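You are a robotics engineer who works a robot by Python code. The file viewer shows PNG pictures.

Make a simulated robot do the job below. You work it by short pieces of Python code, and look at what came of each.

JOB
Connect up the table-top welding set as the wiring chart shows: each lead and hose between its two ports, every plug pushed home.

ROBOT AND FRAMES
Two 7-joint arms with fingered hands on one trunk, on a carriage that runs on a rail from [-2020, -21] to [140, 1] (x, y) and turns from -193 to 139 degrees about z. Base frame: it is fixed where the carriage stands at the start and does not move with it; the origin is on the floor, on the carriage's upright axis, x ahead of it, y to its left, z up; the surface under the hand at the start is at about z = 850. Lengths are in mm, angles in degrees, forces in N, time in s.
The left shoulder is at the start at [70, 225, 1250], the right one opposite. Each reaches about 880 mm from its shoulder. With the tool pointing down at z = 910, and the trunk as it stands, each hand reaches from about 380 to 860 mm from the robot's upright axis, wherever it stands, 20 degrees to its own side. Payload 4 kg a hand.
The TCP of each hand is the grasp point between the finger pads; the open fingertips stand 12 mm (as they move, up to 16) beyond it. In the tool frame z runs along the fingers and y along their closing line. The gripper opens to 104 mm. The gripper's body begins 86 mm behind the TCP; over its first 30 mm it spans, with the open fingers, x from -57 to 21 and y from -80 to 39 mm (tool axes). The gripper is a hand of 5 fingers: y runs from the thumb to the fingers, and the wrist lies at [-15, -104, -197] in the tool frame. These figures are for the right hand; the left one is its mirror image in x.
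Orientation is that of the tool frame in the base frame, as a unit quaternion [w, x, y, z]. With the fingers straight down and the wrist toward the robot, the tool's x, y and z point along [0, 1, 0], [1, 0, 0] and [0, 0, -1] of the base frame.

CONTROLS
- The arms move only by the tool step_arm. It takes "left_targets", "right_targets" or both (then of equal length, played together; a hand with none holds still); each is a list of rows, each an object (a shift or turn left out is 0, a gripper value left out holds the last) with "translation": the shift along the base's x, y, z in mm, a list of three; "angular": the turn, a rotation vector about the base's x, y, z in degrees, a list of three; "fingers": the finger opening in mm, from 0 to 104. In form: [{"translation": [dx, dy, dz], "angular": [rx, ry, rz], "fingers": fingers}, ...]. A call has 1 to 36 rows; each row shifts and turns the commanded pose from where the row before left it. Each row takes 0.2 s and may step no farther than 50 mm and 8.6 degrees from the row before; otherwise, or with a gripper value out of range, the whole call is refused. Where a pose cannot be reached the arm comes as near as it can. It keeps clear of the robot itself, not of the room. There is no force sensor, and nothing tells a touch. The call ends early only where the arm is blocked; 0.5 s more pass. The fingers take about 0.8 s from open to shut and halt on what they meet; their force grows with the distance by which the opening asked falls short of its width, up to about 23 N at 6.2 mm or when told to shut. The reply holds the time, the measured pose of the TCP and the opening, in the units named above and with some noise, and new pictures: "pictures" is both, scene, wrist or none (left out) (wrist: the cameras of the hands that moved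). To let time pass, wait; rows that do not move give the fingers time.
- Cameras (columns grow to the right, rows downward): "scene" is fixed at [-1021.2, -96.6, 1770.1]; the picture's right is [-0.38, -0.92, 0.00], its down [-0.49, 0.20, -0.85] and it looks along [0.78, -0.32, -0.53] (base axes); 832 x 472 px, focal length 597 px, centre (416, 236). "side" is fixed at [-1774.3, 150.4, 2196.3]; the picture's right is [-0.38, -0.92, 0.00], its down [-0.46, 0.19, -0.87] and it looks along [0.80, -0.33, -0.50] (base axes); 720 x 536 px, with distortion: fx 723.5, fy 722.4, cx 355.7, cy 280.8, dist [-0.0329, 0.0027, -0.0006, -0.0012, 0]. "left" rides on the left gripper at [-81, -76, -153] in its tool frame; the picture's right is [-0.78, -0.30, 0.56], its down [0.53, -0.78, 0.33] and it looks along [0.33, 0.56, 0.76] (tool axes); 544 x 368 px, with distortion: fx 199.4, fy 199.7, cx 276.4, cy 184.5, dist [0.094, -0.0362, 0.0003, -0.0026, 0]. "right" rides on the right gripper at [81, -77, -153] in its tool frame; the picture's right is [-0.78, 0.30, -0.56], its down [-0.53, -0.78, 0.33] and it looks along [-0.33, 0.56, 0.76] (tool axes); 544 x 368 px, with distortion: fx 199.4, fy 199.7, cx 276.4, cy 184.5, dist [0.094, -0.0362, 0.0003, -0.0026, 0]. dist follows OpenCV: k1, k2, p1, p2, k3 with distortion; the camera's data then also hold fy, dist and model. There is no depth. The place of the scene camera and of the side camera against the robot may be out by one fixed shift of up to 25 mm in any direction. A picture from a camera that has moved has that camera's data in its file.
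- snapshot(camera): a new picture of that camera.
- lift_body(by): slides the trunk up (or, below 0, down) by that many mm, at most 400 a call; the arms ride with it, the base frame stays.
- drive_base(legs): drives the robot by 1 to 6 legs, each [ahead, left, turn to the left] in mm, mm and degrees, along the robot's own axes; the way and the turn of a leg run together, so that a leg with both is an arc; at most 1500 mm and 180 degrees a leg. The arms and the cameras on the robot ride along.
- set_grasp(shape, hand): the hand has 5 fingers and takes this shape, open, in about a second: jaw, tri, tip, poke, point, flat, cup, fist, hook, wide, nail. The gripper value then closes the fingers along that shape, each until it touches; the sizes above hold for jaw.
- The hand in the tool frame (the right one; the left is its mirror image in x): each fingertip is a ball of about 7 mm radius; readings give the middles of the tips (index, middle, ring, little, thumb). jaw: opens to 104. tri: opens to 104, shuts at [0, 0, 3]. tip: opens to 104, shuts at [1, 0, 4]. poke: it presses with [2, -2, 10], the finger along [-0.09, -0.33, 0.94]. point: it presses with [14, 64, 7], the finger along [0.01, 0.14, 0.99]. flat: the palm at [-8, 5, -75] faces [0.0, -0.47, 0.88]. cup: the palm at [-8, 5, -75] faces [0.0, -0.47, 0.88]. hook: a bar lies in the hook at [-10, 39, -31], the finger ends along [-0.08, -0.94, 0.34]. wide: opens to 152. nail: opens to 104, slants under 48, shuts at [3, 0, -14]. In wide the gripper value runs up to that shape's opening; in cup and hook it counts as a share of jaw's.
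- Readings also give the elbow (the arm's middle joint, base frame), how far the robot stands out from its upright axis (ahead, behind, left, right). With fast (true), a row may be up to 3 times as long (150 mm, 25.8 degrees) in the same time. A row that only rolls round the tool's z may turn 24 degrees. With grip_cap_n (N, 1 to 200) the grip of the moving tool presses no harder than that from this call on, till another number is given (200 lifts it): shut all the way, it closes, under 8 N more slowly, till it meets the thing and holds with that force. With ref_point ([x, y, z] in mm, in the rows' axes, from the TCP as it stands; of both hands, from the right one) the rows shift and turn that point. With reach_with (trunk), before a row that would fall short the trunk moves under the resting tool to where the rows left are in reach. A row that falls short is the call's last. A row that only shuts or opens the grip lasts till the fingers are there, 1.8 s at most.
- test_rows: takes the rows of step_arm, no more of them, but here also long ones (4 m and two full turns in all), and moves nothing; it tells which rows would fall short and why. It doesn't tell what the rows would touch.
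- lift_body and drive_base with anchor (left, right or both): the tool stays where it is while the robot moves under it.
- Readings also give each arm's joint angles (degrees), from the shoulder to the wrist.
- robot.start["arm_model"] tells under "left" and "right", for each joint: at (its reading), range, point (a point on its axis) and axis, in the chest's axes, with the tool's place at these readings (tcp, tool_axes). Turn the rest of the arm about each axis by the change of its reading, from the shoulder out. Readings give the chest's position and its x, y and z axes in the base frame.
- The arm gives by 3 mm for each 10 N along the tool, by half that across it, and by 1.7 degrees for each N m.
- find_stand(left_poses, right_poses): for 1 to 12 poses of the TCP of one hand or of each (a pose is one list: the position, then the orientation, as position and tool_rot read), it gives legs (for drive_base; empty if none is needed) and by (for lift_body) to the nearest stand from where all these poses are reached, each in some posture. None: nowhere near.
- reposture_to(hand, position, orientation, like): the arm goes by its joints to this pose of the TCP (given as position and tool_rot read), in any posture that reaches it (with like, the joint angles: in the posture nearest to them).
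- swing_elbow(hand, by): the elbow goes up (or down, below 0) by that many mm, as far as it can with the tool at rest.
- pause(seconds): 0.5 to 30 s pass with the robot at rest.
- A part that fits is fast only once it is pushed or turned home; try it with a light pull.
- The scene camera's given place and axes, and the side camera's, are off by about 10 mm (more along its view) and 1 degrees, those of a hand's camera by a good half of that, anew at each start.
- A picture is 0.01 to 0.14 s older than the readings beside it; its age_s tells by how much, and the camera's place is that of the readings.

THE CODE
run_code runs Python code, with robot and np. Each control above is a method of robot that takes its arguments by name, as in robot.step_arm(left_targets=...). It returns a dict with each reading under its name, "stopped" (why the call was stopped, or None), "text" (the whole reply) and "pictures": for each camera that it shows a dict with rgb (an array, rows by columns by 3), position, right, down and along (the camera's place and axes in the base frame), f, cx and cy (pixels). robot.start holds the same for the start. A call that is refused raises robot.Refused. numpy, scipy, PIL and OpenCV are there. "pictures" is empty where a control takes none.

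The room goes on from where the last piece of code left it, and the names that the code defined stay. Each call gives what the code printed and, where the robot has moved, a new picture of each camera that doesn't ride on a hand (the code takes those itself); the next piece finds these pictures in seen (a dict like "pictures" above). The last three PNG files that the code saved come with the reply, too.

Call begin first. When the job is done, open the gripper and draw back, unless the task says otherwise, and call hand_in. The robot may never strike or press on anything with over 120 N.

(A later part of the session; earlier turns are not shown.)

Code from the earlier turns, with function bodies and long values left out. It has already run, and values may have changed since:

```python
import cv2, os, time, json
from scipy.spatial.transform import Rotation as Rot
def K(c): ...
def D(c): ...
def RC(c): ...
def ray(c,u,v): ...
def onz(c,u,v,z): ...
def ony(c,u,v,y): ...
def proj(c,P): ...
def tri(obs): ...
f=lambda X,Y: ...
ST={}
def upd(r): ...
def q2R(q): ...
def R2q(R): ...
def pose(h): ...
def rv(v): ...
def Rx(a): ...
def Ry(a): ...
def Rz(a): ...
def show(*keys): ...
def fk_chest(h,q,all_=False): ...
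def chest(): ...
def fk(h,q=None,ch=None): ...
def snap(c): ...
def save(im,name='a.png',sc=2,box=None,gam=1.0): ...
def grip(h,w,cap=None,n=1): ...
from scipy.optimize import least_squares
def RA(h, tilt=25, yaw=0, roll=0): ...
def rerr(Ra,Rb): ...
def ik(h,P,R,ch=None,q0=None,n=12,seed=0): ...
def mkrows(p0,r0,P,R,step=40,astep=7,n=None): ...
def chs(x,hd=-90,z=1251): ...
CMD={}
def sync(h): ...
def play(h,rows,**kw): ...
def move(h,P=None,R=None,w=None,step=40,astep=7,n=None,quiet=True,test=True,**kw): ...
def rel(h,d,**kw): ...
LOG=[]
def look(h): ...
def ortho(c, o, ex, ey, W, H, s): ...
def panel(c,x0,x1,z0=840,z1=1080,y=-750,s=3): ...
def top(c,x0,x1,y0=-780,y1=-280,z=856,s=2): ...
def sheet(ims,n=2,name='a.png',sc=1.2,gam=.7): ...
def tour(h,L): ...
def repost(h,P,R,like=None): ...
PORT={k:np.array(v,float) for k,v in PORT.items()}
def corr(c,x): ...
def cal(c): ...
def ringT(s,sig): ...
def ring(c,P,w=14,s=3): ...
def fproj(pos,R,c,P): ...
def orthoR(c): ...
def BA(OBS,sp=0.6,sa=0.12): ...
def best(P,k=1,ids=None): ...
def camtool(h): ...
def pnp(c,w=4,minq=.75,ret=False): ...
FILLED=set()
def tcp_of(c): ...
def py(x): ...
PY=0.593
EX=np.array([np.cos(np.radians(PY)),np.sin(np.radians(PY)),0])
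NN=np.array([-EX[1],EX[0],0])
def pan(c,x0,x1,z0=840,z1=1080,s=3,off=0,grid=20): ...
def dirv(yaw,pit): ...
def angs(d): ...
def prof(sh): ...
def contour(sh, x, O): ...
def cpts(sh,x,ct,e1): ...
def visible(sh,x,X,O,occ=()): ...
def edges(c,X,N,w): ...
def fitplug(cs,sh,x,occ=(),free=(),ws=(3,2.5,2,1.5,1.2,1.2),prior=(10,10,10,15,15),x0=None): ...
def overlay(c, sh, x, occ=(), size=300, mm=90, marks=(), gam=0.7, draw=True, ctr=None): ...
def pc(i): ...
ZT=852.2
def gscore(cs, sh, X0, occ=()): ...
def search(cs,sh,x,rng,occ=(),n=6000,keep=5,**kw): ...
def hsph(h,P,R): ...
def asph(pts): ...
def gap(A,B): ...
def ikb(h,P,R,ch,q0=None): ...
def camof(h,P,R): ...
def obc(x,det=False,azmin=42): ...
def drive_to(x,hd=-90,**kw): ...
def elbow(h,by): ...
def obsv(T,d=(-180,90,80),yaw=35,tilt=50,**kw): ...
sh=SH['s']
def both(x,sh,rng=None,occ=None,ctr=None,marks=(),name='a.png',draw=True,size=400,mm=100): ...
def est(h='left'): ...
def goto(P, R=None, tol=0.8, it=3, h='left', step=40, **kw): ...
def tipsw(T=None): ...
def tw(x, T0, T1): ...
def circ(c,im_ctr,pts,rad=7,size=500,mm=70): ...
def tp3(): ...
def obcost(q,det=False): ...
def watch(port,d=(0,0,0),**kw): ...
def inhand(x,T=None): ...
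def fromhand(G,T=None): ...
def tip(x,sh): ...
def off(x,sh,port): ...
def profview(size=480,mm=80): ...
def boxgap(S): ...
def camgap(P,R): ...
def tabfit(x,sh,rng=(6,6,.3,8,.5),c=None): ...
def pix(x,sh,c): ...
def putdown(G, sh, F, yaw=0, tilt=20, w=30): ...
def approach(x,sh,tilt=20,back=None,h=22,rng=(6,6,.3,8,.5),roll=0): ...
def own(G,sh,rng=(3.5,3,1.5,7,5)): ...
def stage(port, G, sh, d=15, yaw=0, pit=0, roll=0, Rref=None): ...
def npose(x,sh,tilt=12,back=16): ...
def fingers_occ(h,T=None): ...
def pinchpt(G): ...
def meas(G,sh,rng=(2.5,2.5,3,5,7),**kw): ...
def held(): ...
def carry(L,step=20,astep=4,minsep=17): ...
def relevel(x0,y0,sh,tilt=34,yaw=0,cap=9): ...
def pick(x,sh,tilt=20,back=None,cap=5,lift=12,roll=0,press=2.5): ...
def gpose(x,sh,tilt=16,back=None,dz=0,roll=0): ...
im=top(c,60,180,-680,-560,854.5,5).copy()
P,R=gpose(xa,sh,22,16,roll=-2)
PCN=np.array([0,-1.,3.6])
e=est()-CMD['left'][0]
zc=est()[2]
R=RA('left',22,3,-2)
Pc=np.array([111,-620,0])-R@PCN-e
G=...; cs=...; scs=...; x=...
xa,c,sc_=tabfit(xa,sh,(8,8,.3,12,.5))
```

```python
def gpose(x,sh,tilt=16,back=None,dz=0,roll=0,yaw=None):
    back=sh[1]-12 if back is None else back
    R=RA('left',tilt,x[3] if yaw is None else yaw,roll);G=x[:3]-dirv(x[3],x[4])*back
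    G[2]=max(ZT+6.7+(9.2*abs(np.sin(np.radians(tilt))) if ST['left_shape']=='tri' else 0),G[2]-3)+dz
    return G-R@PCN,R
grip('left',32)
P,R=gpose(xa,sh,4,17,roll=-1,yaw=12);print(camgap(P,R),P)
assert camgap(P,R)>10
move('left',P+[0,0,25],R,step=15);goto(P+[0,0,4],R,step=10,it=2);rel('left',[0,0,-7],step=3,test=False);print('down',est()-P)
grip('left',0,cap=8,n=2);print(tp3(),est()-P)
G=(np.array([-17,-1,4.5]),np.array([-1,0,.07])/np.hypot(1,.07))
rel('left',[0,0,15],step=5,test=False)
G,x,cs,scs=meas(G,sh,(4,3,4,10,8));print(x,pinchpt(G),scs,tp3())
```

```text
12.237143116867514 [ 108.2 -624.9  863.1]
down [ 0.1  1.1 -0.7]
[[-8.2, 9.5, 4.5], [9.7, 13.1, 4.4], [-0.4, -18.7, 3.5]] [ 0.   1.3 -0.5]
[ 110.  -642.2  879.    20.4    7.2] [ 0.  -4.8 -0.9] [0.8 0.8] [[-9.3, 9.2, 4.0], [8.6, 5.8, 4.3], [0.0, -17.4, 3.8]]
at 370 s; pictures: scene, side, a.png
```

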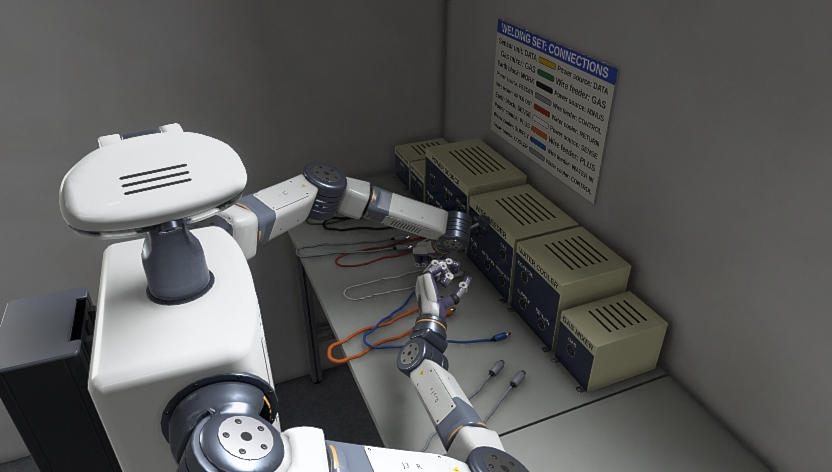

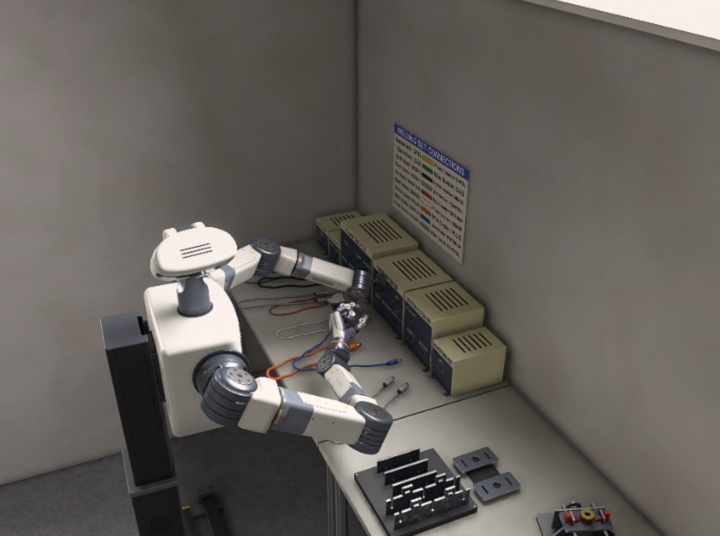

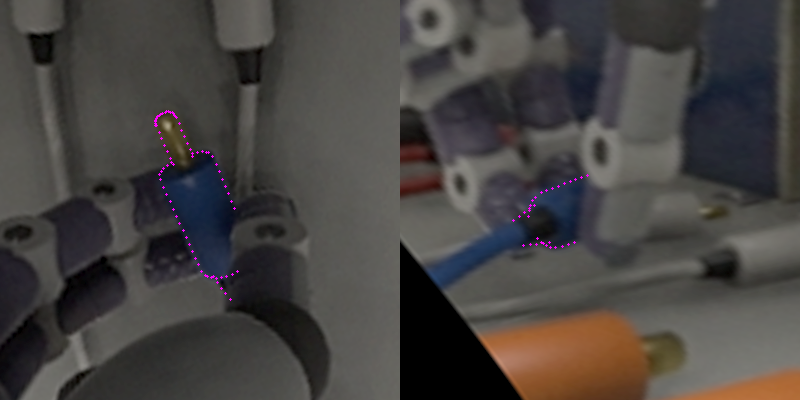

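```python
move('left',CMD['left'][0]+[-35,0,0],RA('left',4,-8,-1),step=12,astep=4)
t=[]
for cap in(None,12,16,23):
    if cap: grip('left',0,cap=cap,n=8)
    G,x,cs,scs=meas(G,sh,(3,3,4,8,10),name=None);print(cap,x,pinchpt(G),G[1],scs,tp3());t+=[overlay(c,sh,x,size=300,mm=75,draw=False) for c in cs]
    if held()<17:break
sheet(t,4,'a.png',1,gam=1)
```

```text
None [  69.6 -641.9  879.8   -0.1    7.6] [ 0.  -4.5 -0.4] [-1.   0.1 -0.1] [0.7 0.9] [[-9.3, 9.2, 4.0], [8.6, 5.8, 4.3], [0.0, -17.4, 3.8]]
12 [  69.7 -642.1  879.8   -0.5    6.9] [ 0.  -4.1 -0.6] [-1.   0.1 -0.1] [0.8 0.9] [[-9.3, 9.2, 4.0], [9.4, 6.2, 4.0], [0.0, -17.4, 3.8]]
16 [  70.4 -641.8  880.     1.2    6.4] [ 0.  -4.1 -0.9] [-1.   0.2 -0. ] [0.8 0.9] [[-8.3, 9.3, 3.6], [10.5, 6.3, 4.4], [0.3, -15.9, 3.1]]
23 [  70.9 -642.   880.     2.9    5. ] [ 0.  -4.  -1.3] [-1.   0.2 -0. ] [0.7 0.9] [[-7.1, 8.2, 4.5], [10.5, 6.3, 4.4], [-1.5, -16.1, 2.7]]
at 377 s; pictures: scene, side, a.png
```

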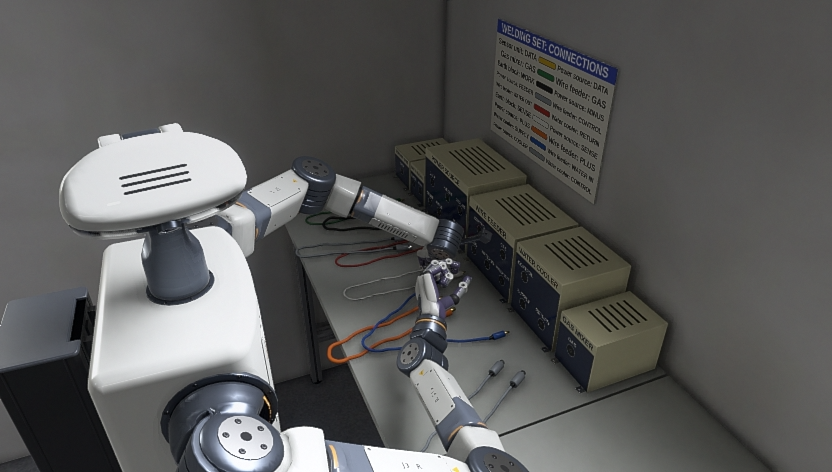

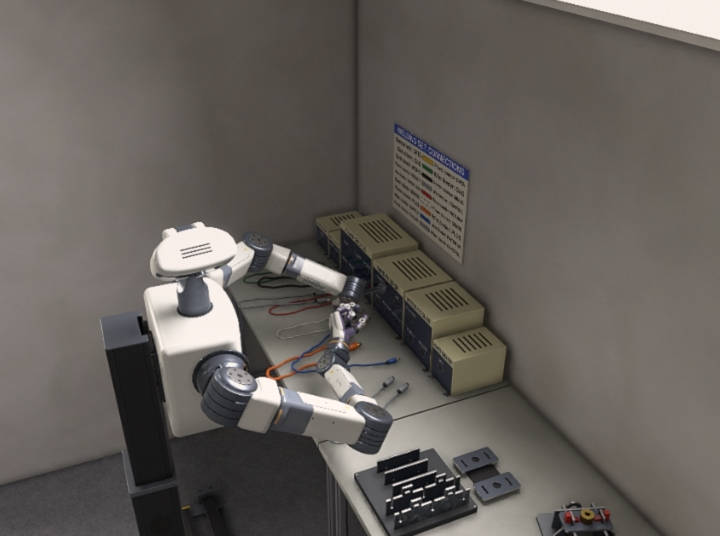

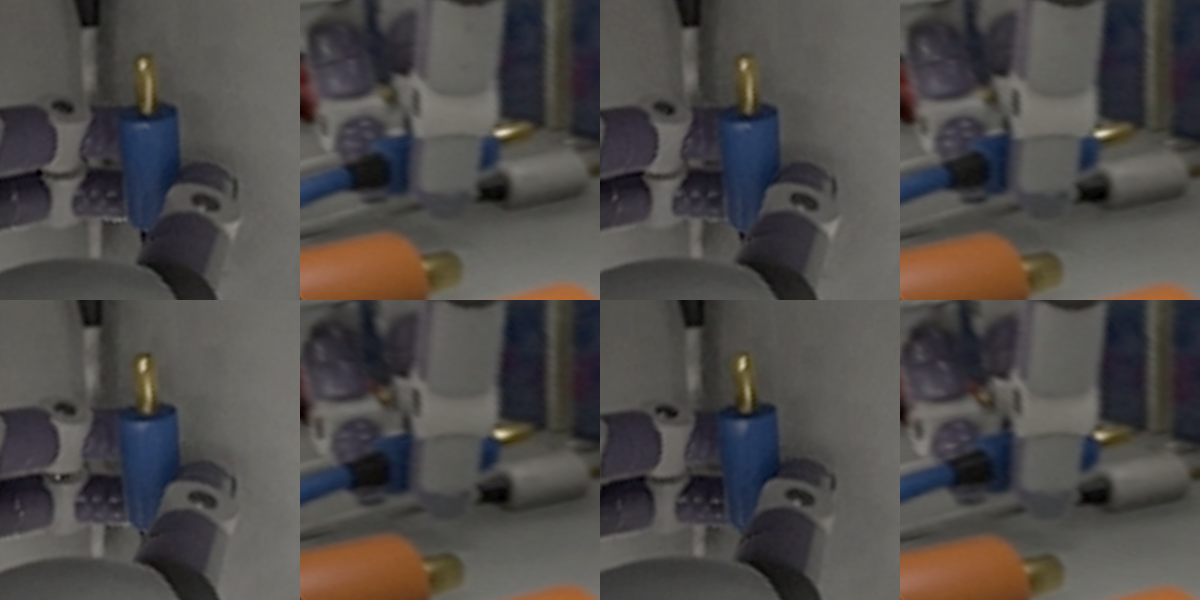

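```python
port='WF_IN'
def stage(port,G,sh,d=15,yaw=0,pit=0,roll=0,Rref=None):
    R=CMD['left'][1] if Rref is None else Rref;dw=R@G[1];want=dirv(PY+yaw,pit)
    ax=np.cross(dw,want);R=Ry(roll)@Rot.from_rotvec(ax/max(np.linalg.norm(ax),1e-9)*np.arcsin(np.linalg.norm(ax))).as_matrix()@R
    return PORT[port]+NN*d-R@(G[0]+G[1]*sh[3]),R
print(G)
P,R=stage(port,G,sh,48,pit=3,roll=20,yaw=2)
for d in(0,20,48,56,62): print(d,round(camgap(P-NN*d,R),1))
carry([(CMD['left'][0]+[0,0,22],None),(np.r_[P[0],-630,P[2]],R),(P,R)],step=12)
watch(port,d=(0,15,-10))
G,x,cs,scs=meas(G,sh,(3,3,4,8,10),marks=[PORT[port]],mm=130);print(x,scs,off(x,sh,port),pnp(LOG[-1],ret=True)[1:],pinchpt(G),G)
```

```text
(array([-19.2,  -0.4,  -1.8]), array([-1. ,  0.2, -0. ]))
0 27.2
20 23.7
48 14.7
56 6.7
62 0.7
LOST at [  67.9 -668.4  892.8] 7.199999999999999
right at [-165.9 -627.1 1093.5] err [-3.   2.   0.9] [0.  0.3 0.2] elbow [-625.4, -378.7, 1115.3]
[  70.3 -684.4  898.5    5.1   -7.6] [0.2 0.6] [ 4.9 51.   0.1  4.5 -7.6] (4, array([-0.5,  0. ,  0.8, -0. , -0. ,  0. ])) [ 0.  -2.3 -7.7] (array([-18.9,   3. ,  -5.2]), array([-1. ,  0.3,  0.1]))
at 382 s; pictures: scene, side, a.png
```

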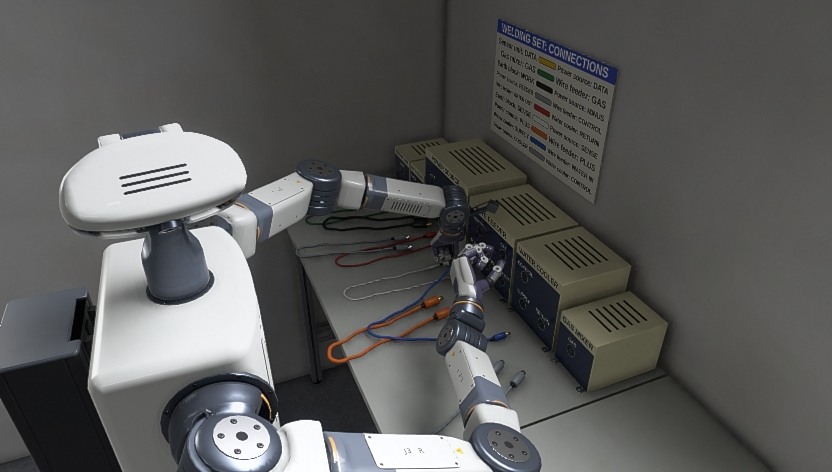

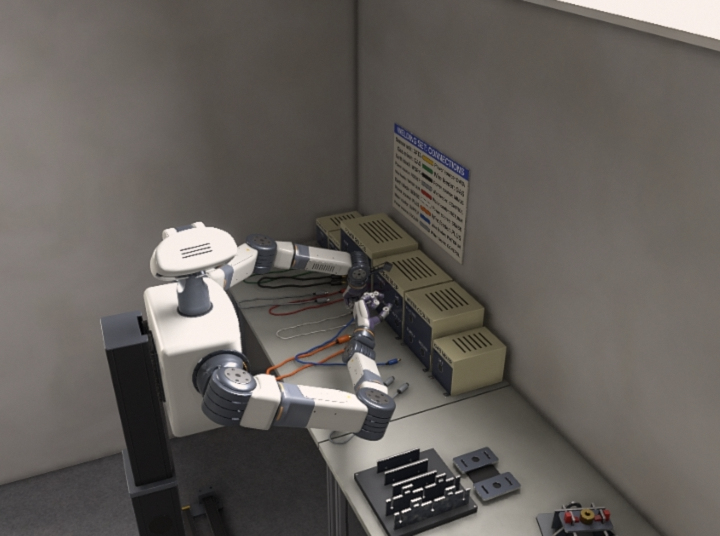

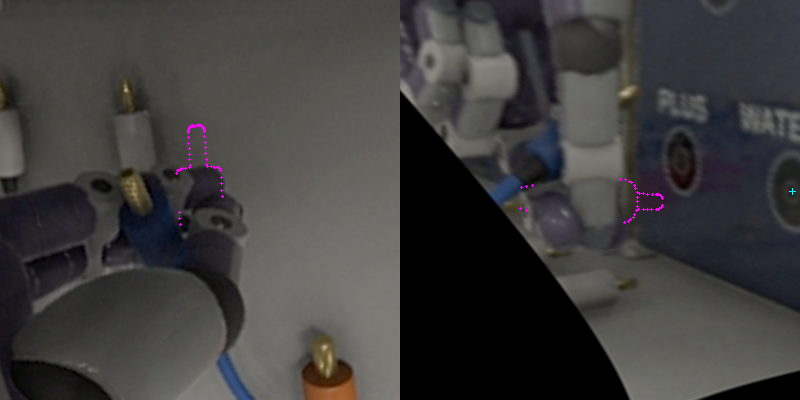

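```python
move('left',[72,-622,895],RA('left',4,-8,0),step=12)
move('left',[72,-622,867],step=8)
for w in(8,14,20,28): grip('left',w,cap=200)
rel('left',[0,0,28],step=10)
c=cal(look('left'));save(top(c,0,150,-700,-550,859,3),'b.png',1,gam=.7)
xa,c,sc_=tabfit([74,-642,859,12,0],sh,(14,14,.3,20,.5),c);print(xa,sc_)
```

```text
[  78.  -652.2  859.4   20.    -0.1] [0.9]
at 389 s; pictures: scene, side, b.png
```

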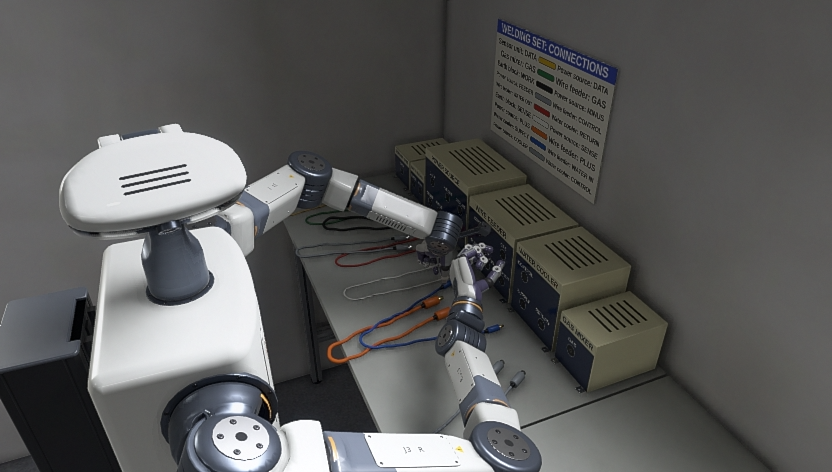

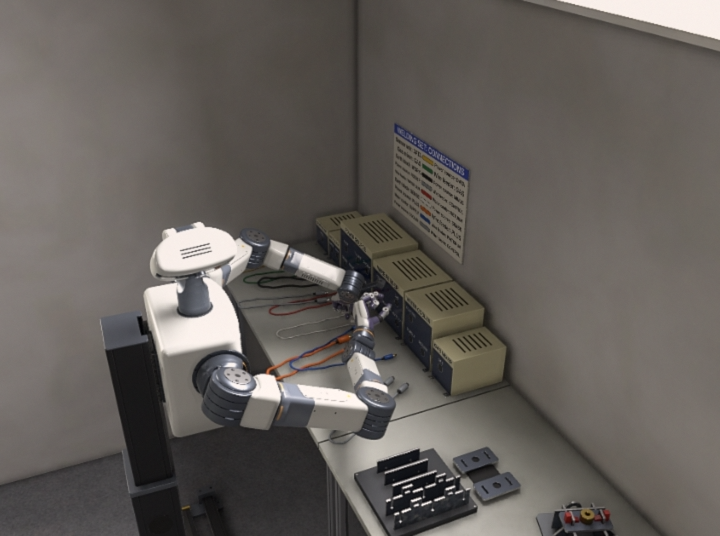

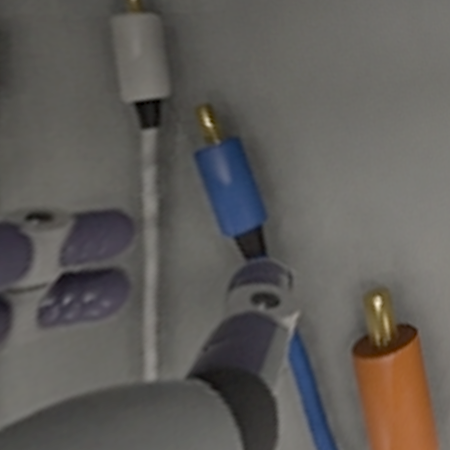

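```python
grip('left',25)
for t_,y_ in((4,8),(6,10),(7,12)): print(t_,y_,camgap(*gpose(xa,sh,t_,18,roll=-1,yaw=y_)))
P,R=gpose(xa,sh,6,18,roll=-2,yaw=8);P-=R[:,1]*1.0
assert camgap(P,R)>9
watch(port,d=(0,60,-25))
move('left',P+[0,0,22],R,step=15);goto(P+[0,0,4],R,step=10,it=2);rel('left',[0,0,-7],step=3,test=False);print('down',est()-P)
x,cs,scs=both(xa,sh,name='b.png');print(x)
grip('left',0,cap=8,n=2);print(tp3(),est()-P)
G=(np.array([-18,-1,5]),np.array([-1,0.05,.1])/np.linalg.norm([1,.05,.1]))
rel('left',[0,0,15],step=5,test=False)
G,x,cs,scs=meas(G,sh,(4,3,4,10,8));print(x,pinchpt(G),G[1],scs,tp3())
```

```text
4 8 7.71579199930602
6 10 11.458093340715081
7 12 12.198178827881645
right at [-165.5 -583.  1076.3] err [-2.6  1.1 -1.3] [0.1 0.3 0.1] elbow [-632.8, -372.5, 1100.4]
left at [  71.4 -635.8  863.8] err [0.8 0.3 3.3] [-0.2  0.2 -0. ] elbow [54.4, -336.9, 1186.1]
down [-0.5  0.2 -0.7]
[  78.8 -652.7  859.1   19.9   -0.4]
[[-9.0, 12.6, 3.8], [7.9, 8.9, 5.5], [-0.5, -17.3, 4.6]] [-0.7  0.2 -0.2]
left at [  71.7 -633.2  875.8] err [1.1 2.9 0.3] [ 0.  -0.   0.1] elbow [55.7, -337.9, 1192.6]
[  73.6 -653.6  871.5   13.1   -2.2] [ 0.  -1.4  4. ] [-1.   0.1  0.1] [0.8 0.8] [[-9.3, 10.7, 4.1], [8.0, 10.1, 4.0], [0.9, -13.8, 1.6]]
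at 396 s; pictures: scene, side, b.png, a.png
```

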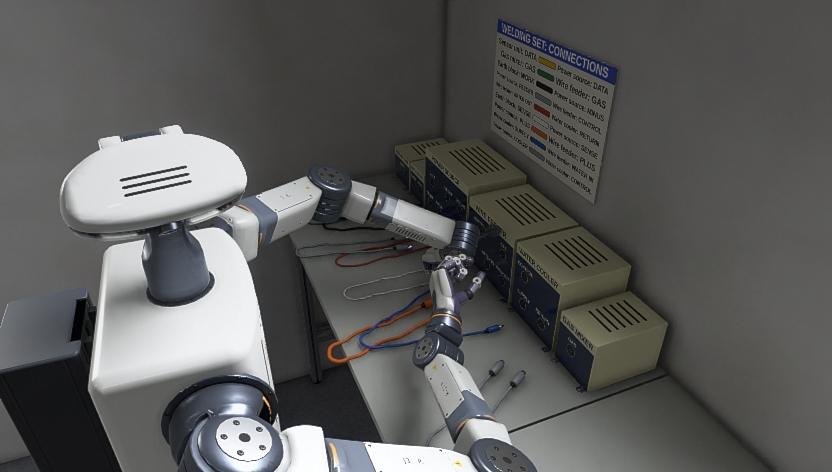

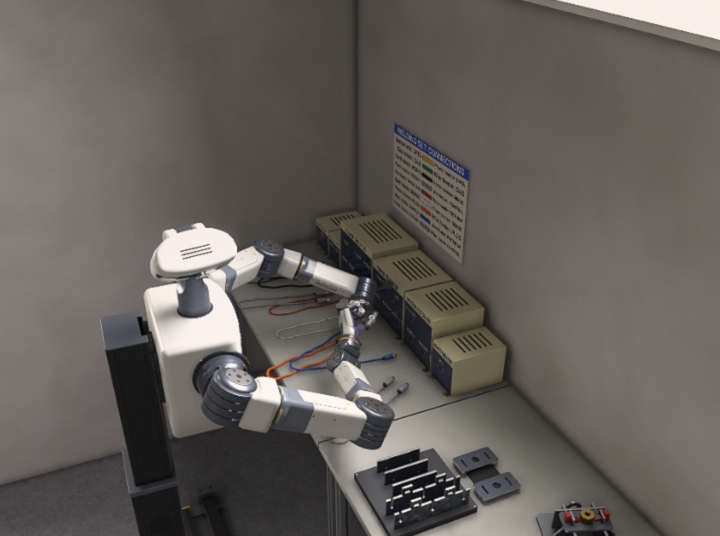

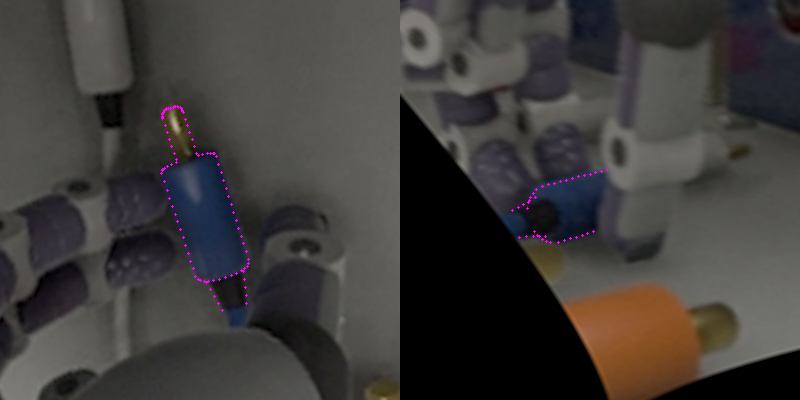

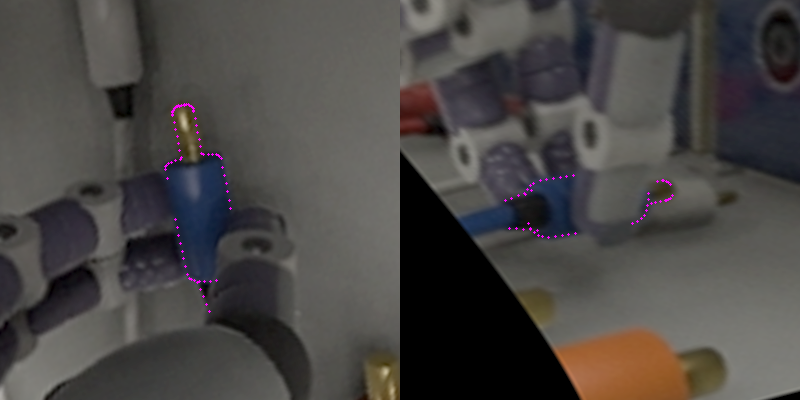

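```python
P,R=stage(port,G,sh,48,pit=0,roll=18,yaw=1)
print([round(camgap(P-NN*d,R),1) for d in(0,20,48,56,62)])
watch(port,d=(0,15,-10))
carry([(CMD['left'][0]+[0,0,24],None),(np.r_[P[0],-640,P[2]],R),(P,R)],step=12)
G,x,cs,scs=meas(G,sh,(3,3,4,8,10),marks=[PORT[port]],mm=130);print(x,scs,off(x,sh,port),pnp(LOG[-1],ret=True)[1:],pinchpt(G),G,tp3())
```

```text
[np.float64(42.6), np.float64(35.3), np.float64(24.4), np.float64(16.4), np.float64(10.4)]
carried; tips apart 24.5 width 7.3
[  65.1 -685.8  897.4    1.7    0.6] [0.9 0.8] [-1.1 49.5  1.   1.1  0.6] (4, array([-0.6, -0.5,  2.3, -0. ,  0.1, -0.1])) [ 0.  -1.9  3.4] (array([-19.2,  -0.3,   5.9]), array([-1. ,  0.1,  0.1])) [[-9.3, 10.7, 4.1], [8.0, 10.1, 4.0], [0.9, -13.8, 1.6]]
at 401 s; pictures: scene, side, a.png
```

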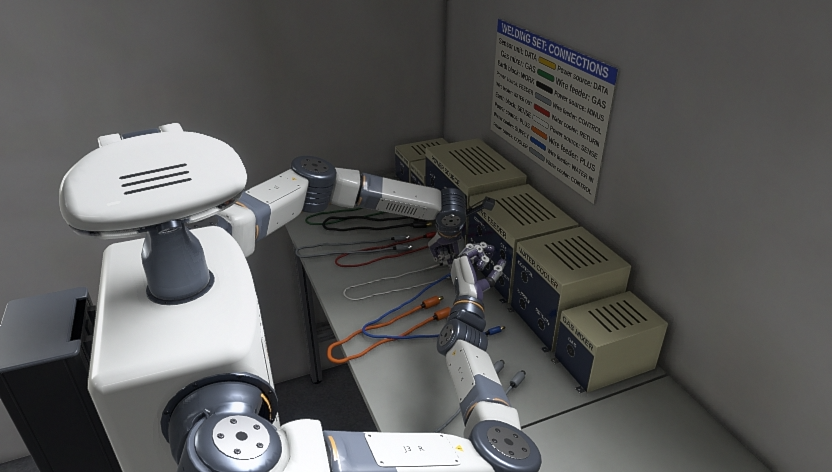

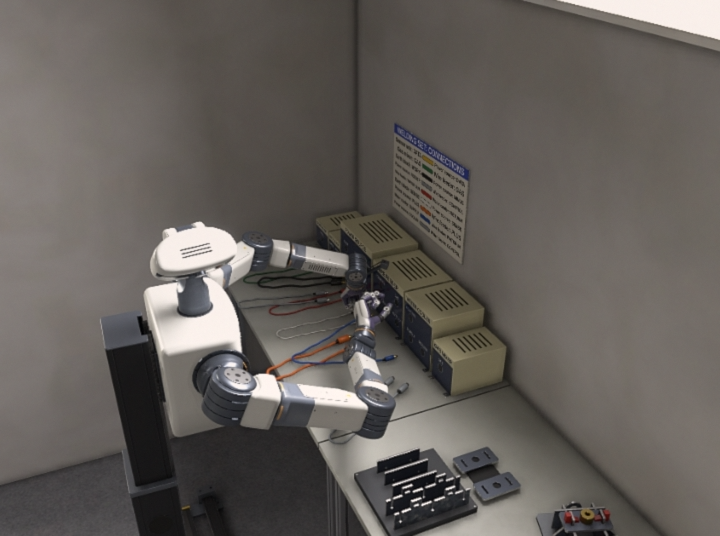

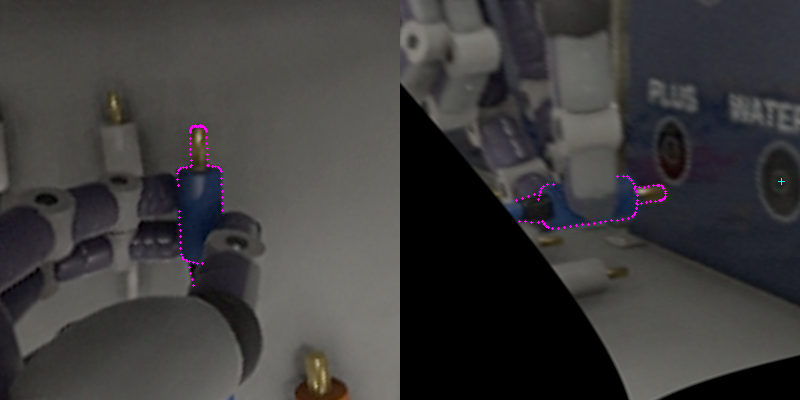

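```python
def seen_plug(G,sh,useown=False,pr=(.8,.8,1.5,1.5,2.5),rng=(1.5,1.5,2.5,2,3)):
    cl=pnp(look('left'));T=tcp_of(cl);T=(.6*T[0]+.4*pose('left')[0],T[1]);cr=pnp(look('right'));occ=fingers_occ('left',T);x0=fromhand(G,T)
    cs=[cl,cr] if useown else [cr]
    x,_,scs=search(cs,sh,x0,rng,occ,n=1500,keep=2)
    x,_,scs=fitplug(cs,sh,x,occ,ws=(1.5,1.2),x0=x0,prior=pr)
    return x,x0,(cl,cr),scs,occ
def align(port,G,sh,d=4,tol=.6,it=4,useown=False,bias=(0,0)):
    for i in range(it):
        x,x0,cs,scs,occ=seen_plug(G,sh,useown);o=off(x,sh,port);print(' off',o,'by readings',off(x0,sh,port)[:3],scs,round(held(),1))
        e=np.array([o[0]-bias[0],o[1]-d,o[2]-bias[1]])
        if max(abs(e[0]),abs(e[2]))<tol and abs(e[1])<2.5: break
        if i<it-1: rel('left',-(EX*e[0]+NN*e[1]+np.array([0,0,e[2]]))*(1 if np.abs(e).max()>3 else .85),step=10,test=False)
    return x,cs,occ
rel('left',-NN*40+[1,0,-1],step=10)
watch(port,d=(0,0,-10))
x,cs,occ=align(port,G,sh)
sheet([overlay(cs[1],sh,x,occ,450,70,[PORT[port]],draw=dr) for dr in(True,False)],2,'a.png',1,gam=1)
```

```text
off [ 0.5  9.5 -0.3  1.9  1.2] by readings [ 0.3  9.4 -0.4] [0.8] 26.0
 off [-1.4  5.4 -0.   1.3  1. ] by readings [0.9 5.5 0.1] [0.7] 26.0
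 off [2.8 3.5 0.5 5.6 0.1] by readings [1.7 3.3 1. ] [0.8] 26.0
 off [-0.4  3.2 -0.5  1.5  1.3] by readings [-0.5  2.4  0.2] [0.8] 26.0
at 405 s; pictures: scene, side, a.png
```

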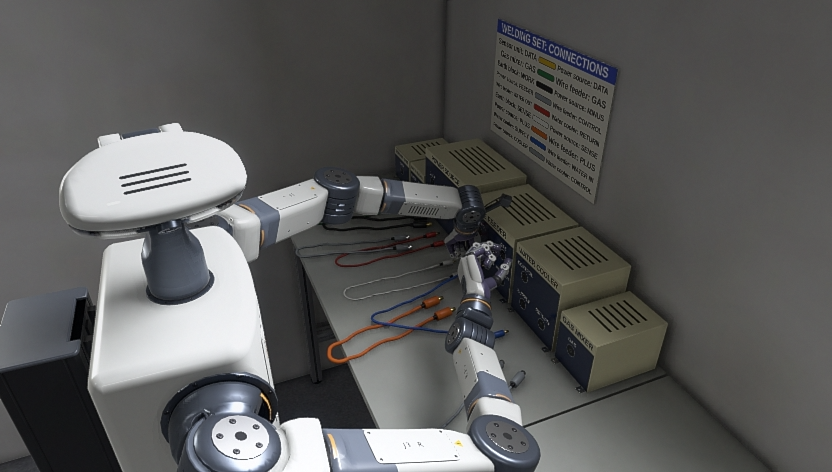

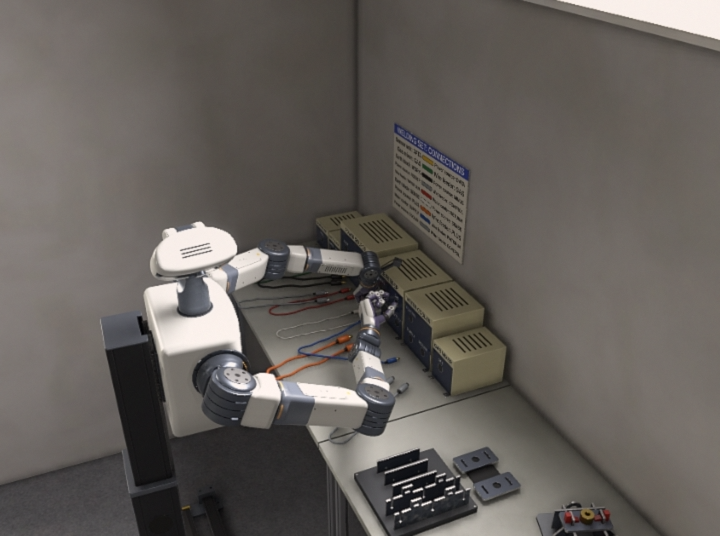

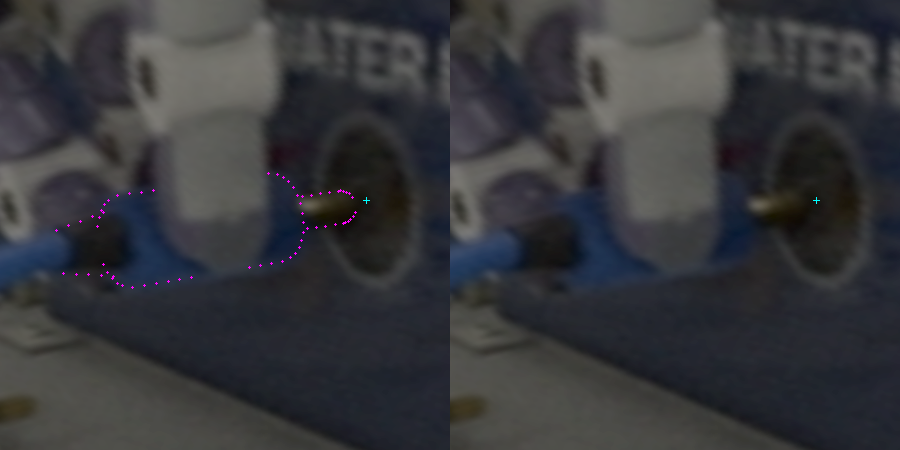

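```python
def push(port,G,sh,steps,show_=True,stop=3.5):
    t=[];e0=(est()-CMD['left'][0])@NN
    for s_ in steps:
        rel('left',-NN*s_,test=False,step=3)
        x,x0,cs,scs,occ=seen_plug(G,sh,pr=(.8,2,1.5,1.5,2.5),rng=(1,3,2,2,4));lag=(est()-CMD['left'][0])@NN-e0
        print(' push',s_,'seen',off(x,sh,port),'readings',off(x0,sh,port)[:3],'lag',round(lag,1),scs,tp3())
        t.append(overlay(cs[1],sh,x,occ,330,66,[PORT[port]],draw=False,ctr=PORT[port]+NN*18,gam=.55))
        if lag>stop or held()<17: break
    sheet(t,4,'a.png',1,gam=1);return x
x=push(port,G,sh,[3,2.5,2.5,2.5])
```

```text
push 3 seen [ 1.   0.8 -1.3  8.7 -0.8] readings [-0.7  0.2 -0.5] lag 0.8 [0.7] [[-9.3, 10.7, 4.1], [9.2, 9.9, 3.0], [1.4, -15.3, 3.9]]
 push 2.5 seen [-0.1 -3.4  0.4  1.1  1.2] readings [-0.  -3.1  0.2] lag 0.0 [0.8] [[-9.3, 10.7, 4.1], [9.2, 9.9, 3.0], [1.4, -15.3, 3.9]]
 push 2.5 seen [ -3.4  -5.9   1.3 -12.6   4.7] readings [ 0.1 -4.8  0.3] lag 0.8 [0.9] [[-9.3, 10.7, 4.1], [9.2, 9.9, 3.0], [1.4, -15.3, 3.9]]
left at [  70.9 -721.6  900.8] err [2.7 3.3 1.6] [0.1 0.1 0.1] elbow [24.2, -363.1, 1191.4]
 push 2.5 seen [-1.5 -7.   0.4 -6.1  2.9] readings [ 0.8 -5.8  1.3] lag 2.1 [0.8] [[-9.3, 10.7, 4.1], [9.2, 9.9, 3.0], [1.4, -15.3, 3.9]]
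at 407 s; pictures: scene, side, a.png
```

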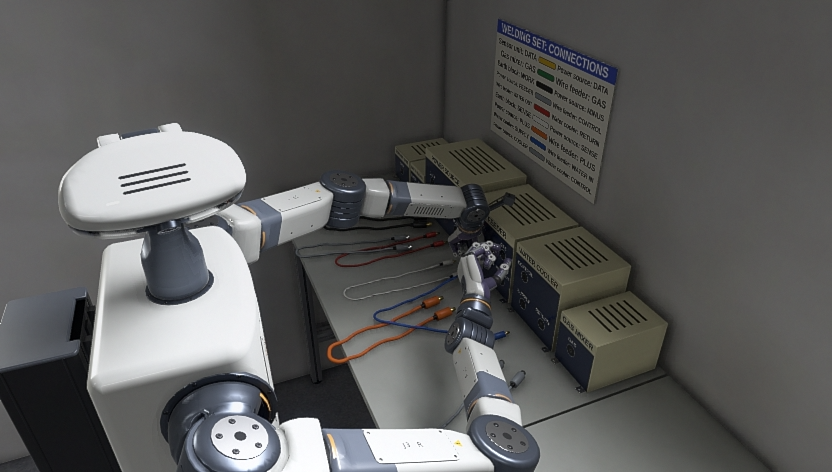

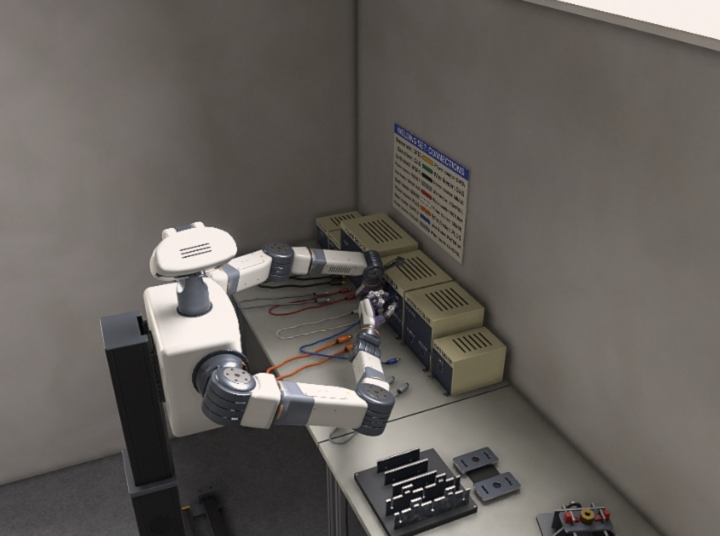

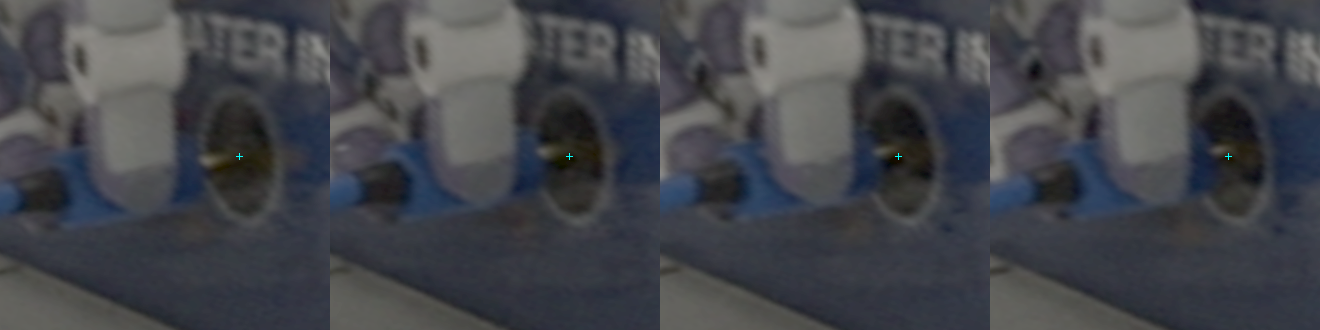

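```python
grip('left',0,cap=14,n=2)
x=push(port,G,sh,[2.5,2.5,2.5,2.5],stop=3)
```

```text
push 2.5 seen [-0.1 -8.5  0.  -1.5  1.6] readings [ 0.9 -8.   0.3] lag 1.2 [0.8] [[-9.3, 10.7, 4.1], [9.2, 9.9, 3.0], [1.7, -13.2, 3.8]]
left at [  72.9 -727.2  898.8] err [ 4.7  2.7 -0.4] [0.1 0.1 0.2] elbow [13.6, -366.9, 1187.7]
 push 2.5 seen [  2.7 -10.1  -1.1   1.8   0.8] readings [  2.7 -10.7   0.5] lag 1.1 [0.8] [[-9.4, 9.5, 3.6], [9.2, 9.9, 3.0], [1.7, -13.2, 3.8]]
left at [  71.4 -726.9  898.4] err [ 3.2  5.5 -0.8] [0.2 0.  0.2] elbow [10.2, -370.0, 1192.0]
 push 2.5 seen [ 1.9 -9.8 -1.5  1.7 -0.9] readings [  1.8 -10.8   0.4] lag 3.4 [0.7] [[-9.4, 9.5, 3.6], [9.2, 9.9, 3.0], [1.9, -13.9, 3.3]]
at 410 s; pictures: scene, side, a.png
```

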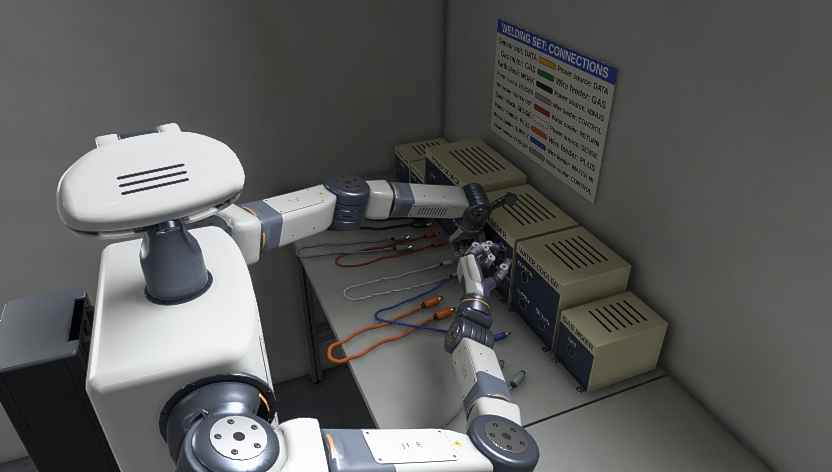

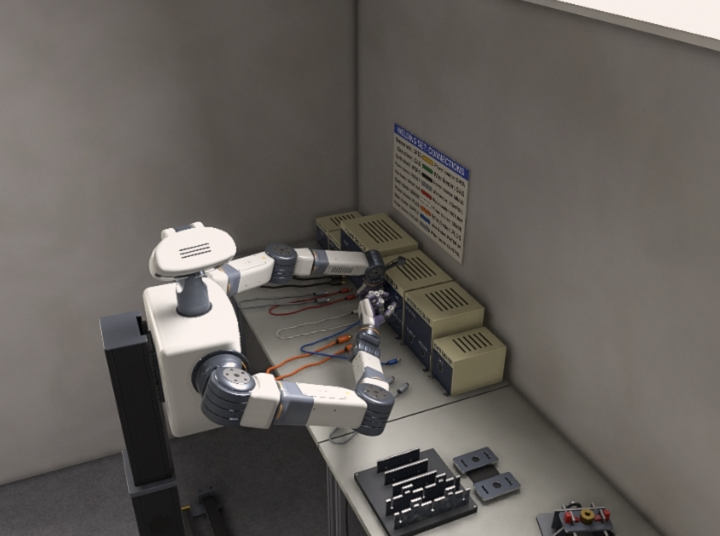

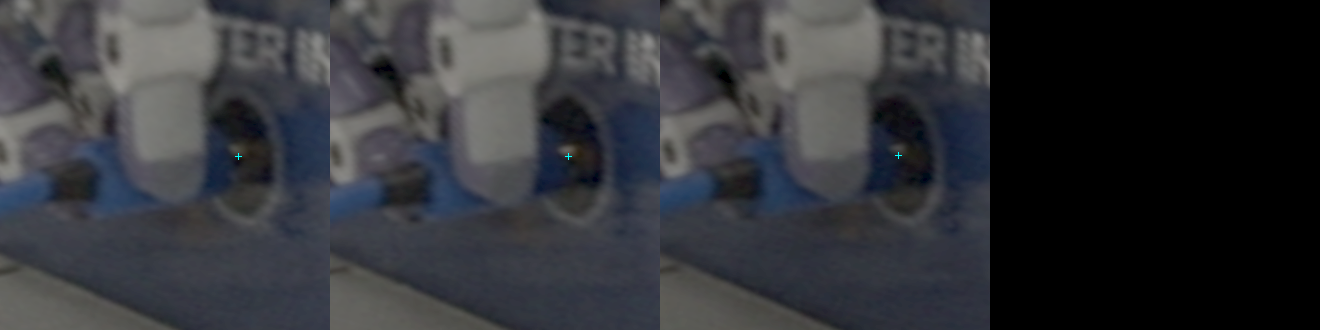

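```python
rel('left',NN*3.5,test=False)
grip('left',30,cap=200)
R=CMD['left'][1]
rel('left',-R[:,2]*22+NN*4,step=8)
move('left',PORT[port]+[25,75,35],RA('left',30,0),step=15,astep=4)
def avg(h,n=4):
    cs=[look(h) for _ in range(n)];c=cs[-1];c['rgb']=np.mean([k['rgb'] for k in cs],0).round().astype(np.uint8);del LOG[-n:-1];c['id']=len(LOG)-1;return c
def inspect(port,sh,name='a.png',g0=2):
    cs=[pnp(avg('left')),pnp(avg('right'))];occ=fingers_occ('left',tcp_of(cs[0]))
    x0=np.r_[PORT[port]+NN*g0,PY,0];x,_,scs=search(cs,sh,x0,[1,4,1,3,5],occ,n=2500,keep=3)
    print(port,'gap',round((x[:3]-PORT[port])@NN,1),'off',x[:3]-PORT[port],x[3:],scs)
    sheet([overlay(c,sh,x,occ,380,76,[PORT[port]],draw=dr,gam=.55) for c in cs for dr in(True,False)],4,name,1,gam=1);return x
FILLED.add(port)
x=inspect(port,sh)
```

```text
left at [  71.4 -727.6  899.1] err [ 3.2  1.3 -0.1] [0.  0.  0.2] elbow [19.0, -368.2, 1191.5]
WF_IN gap 7.0 off [-1.3  7.  -0.1] [2.3 1. ] [0.8 0.7]
at 415 s; pictures: scene, side, a.png
```

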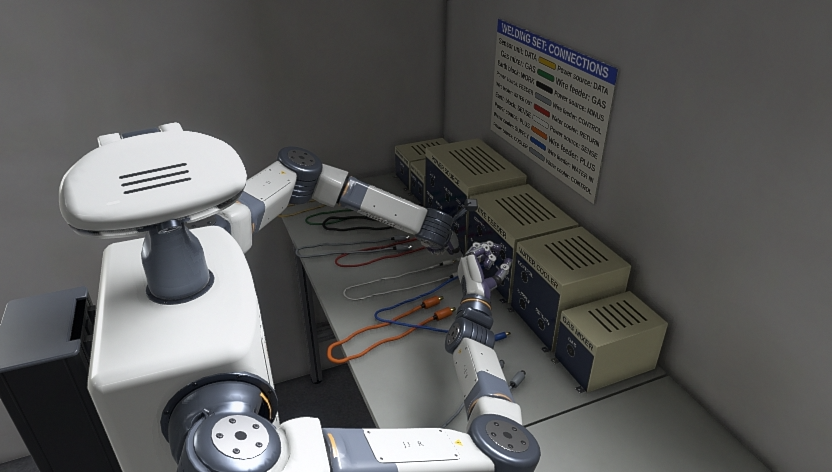

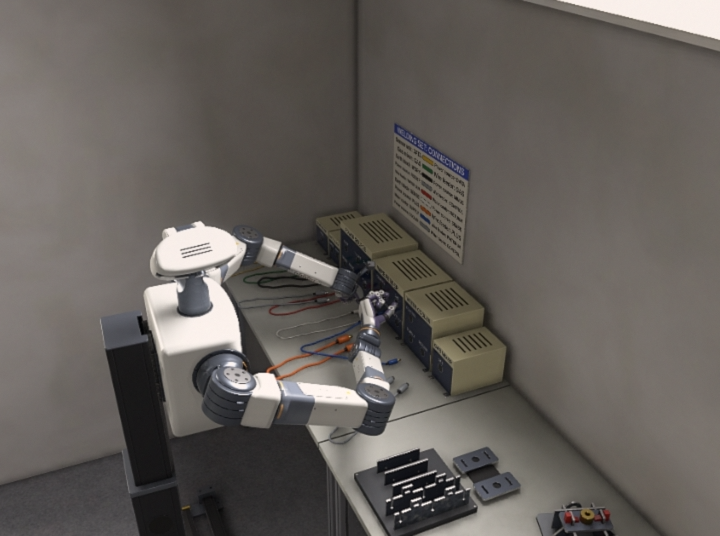

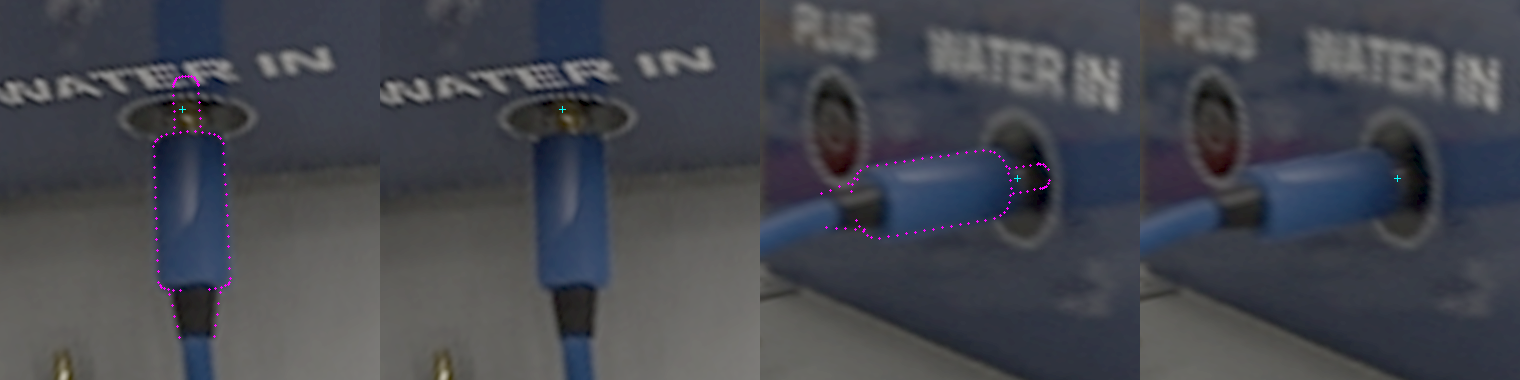

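```python
def ring2(c,P,w=4,occ=(),rad=13.8):
    d=P-c['position'];dist=np.linalg.norm(d)
    if d@c['along']<0.4*dist or (-d@NN)/dist<0.04: return None
    th=np.linspace(0,2*np.pi,72,endpoint=False);E=np.outer(np.cos(th),EX)+np.outer(np.sin(th),[0,0,1]);X=P+rad*E
    uv=fproj(c['position'],RC(c),c,X);u0=fproj(c['position'],RC(c),c,P)[0]
    if uv.min()<6 or uv[:,0].max()>537 or uv[:,1].max()>361: return None
    t=np.roll(uv,-1,0)-np.roll(uv,1,0);L=np.linalg.norm(t,axis=1);n=np.c_[t[:,1],-t[:,0]]/L[:,None]
    ok=np.ones(72,bool);v=c['position']-X;v/=np.linalg.norm(v,axis=1)[:,None]
    for C,rr in occ:
        tt=((C-X)*v).sum(1);ok&=np.linalg.norm(X+v*np.maximum(tt,0)[:,None]-C,axis=1)>rr
    if ok.sum()<30: return None
    uv,n=uv[ok],n[ok];g=np.log(c['rgb'].astype(np.float32).mean(2)+8)
    o=np.arange(-w,w+.01,.2);dx,dy=np.meshgrid(o,o);Dl=np.c_[dx.ravel(),dy.ravel()]
    f=lambda k:cv2.remap(g,*[(uv[None,:,a]+k*n[None,:,a]+Dl[:,None,a]).astype(np.float32) for a in(0,1)],cv2.INTER_CUBIC)
    a,b,cc=f(0),f(1.5),f(-1.5);s_=np.clip(a-(b+cc)/2-.5*np.abs(b-cc)*.5,-.1,.3).mean(1);i=s_.argmax()
    if np.abs(Dl[i]).max()>w-.1: return None
    return u0+Dl[i],float(s_[i]),Dl[i]
def pnp(c,w=4,minq=.75,ret=False,occ=None):
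    cc=cal(c);ob=[]
    if occ is None: occ=[(s_[:3],s_[3]*.8) for s_ in hsph(c['hand'],*tcp_of(cc))[1:8]]+(fingers_occ('left') if 'left_shape' in ST else [])
    for k,P in PORT.items():
        dist=np.linalg.norm(P-cc['position'])
        if dist>420: continue
        graz=(cc['position']-P)@NN/dist
        if graz>.35 and k not in FILLED:
            r=ring(cc,P,w=w)
            if r and r[2]>minq: ob.append((P,r[1],.15));continue
        if dist<300:
            r=ring2(cc,P,occ=occ+([(P+NN*t,9) for t in(5,15,25,35)] if k in FILLED else []))
            if r and r[1]>.1: ob.append((P,r[0],.25))
    if not ob: return (cc,0,np.zeros(6)) if ret else cc
    Pp=np.array([o[0] for o in ob]);uv=np.array([o[1] for o in ob]);sg=np.array([o[2] for o in ob])[:,None];R=RC(cc)
    f=lambda v:np.r_[((fproj(cc['position']+v[:3],rv(v[3:])@R,cc,Pp)-uv)/sg).ravel(),v[:3]/0.9,v[3:]/0.08]
    v=least_squares(f,np.zeros(6),loss='soft_l1').x
    d=dict(cc);d['position']=cc['position']+v[:3];d['right'],d['down'],d['along']=(rv(v[3:])@R).T;d['nring']=len(ob);d['v']=v
    return (d,len(ob),v) if ret else d
c=cal(LOG[-2])
for k in('WF_IN','WF_OUT','WF_PLUS','WF_GAS','WF_CONTROL'): print(k,ring2(c,PORT[k]))
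print(pnp(LOG[-2],ret=True)[1:])
upd(robot.set_grasp(shape='tip',hand='left'));grip('left',30)
x=inspect(port,sh,g0=5,name='b.png')
R=RA('left',31,PY);P=x[:3]+NN*19-R@np.array([0,-1,2.8]);print(camgap(P-NN*8,R))
move('left',P+[0,12,25],R,step=15);print(goto(P,step=8))
x=inspect(port,sh,g0=5);print(pinchpt(inhand(x,tcp_of(pnp(LOG[-2])))),pnp(LOG[-2],ret=True)[1:])
```

```text
WF_IN (array([353.6, 233.9]), 0.23224343359470367, array([-1.8,  1.8]))
WF_OUT (array([406. , 324.4]), 0.2732292413711548, array([-2.2,  2.6]))
WF_PLUS (array([321.5, 177.6]), 0.23576518893241882, array([-1.2,  1.4]))
WF_GAS None
WF_CONTROL (array([342.5, 147.8]), 0.29806482791900635, array([-2. ,  2.4]))
(5, array([ 0.9, -2. ,  0.9, -0. , -0. ,  0. ]))
WF_IN gap 4.5 off [ 0.1  4.5 -0.5] [2.4 0.7] [0.8 0.7]
31.299960812892323
[-0.5 -0.9 -1. ]
WF_IN gap 4.6 off [ 0.8  4.6 -1.1] [1.9 0.6] [0.7 0.8]
[ 0.  -0.5  3.9] (3, array([ 0.6, -0.1,  1.6,  0. ,  0. , -0.1]))
at 422 s; pictures: scene, side, b.png, a.png
```

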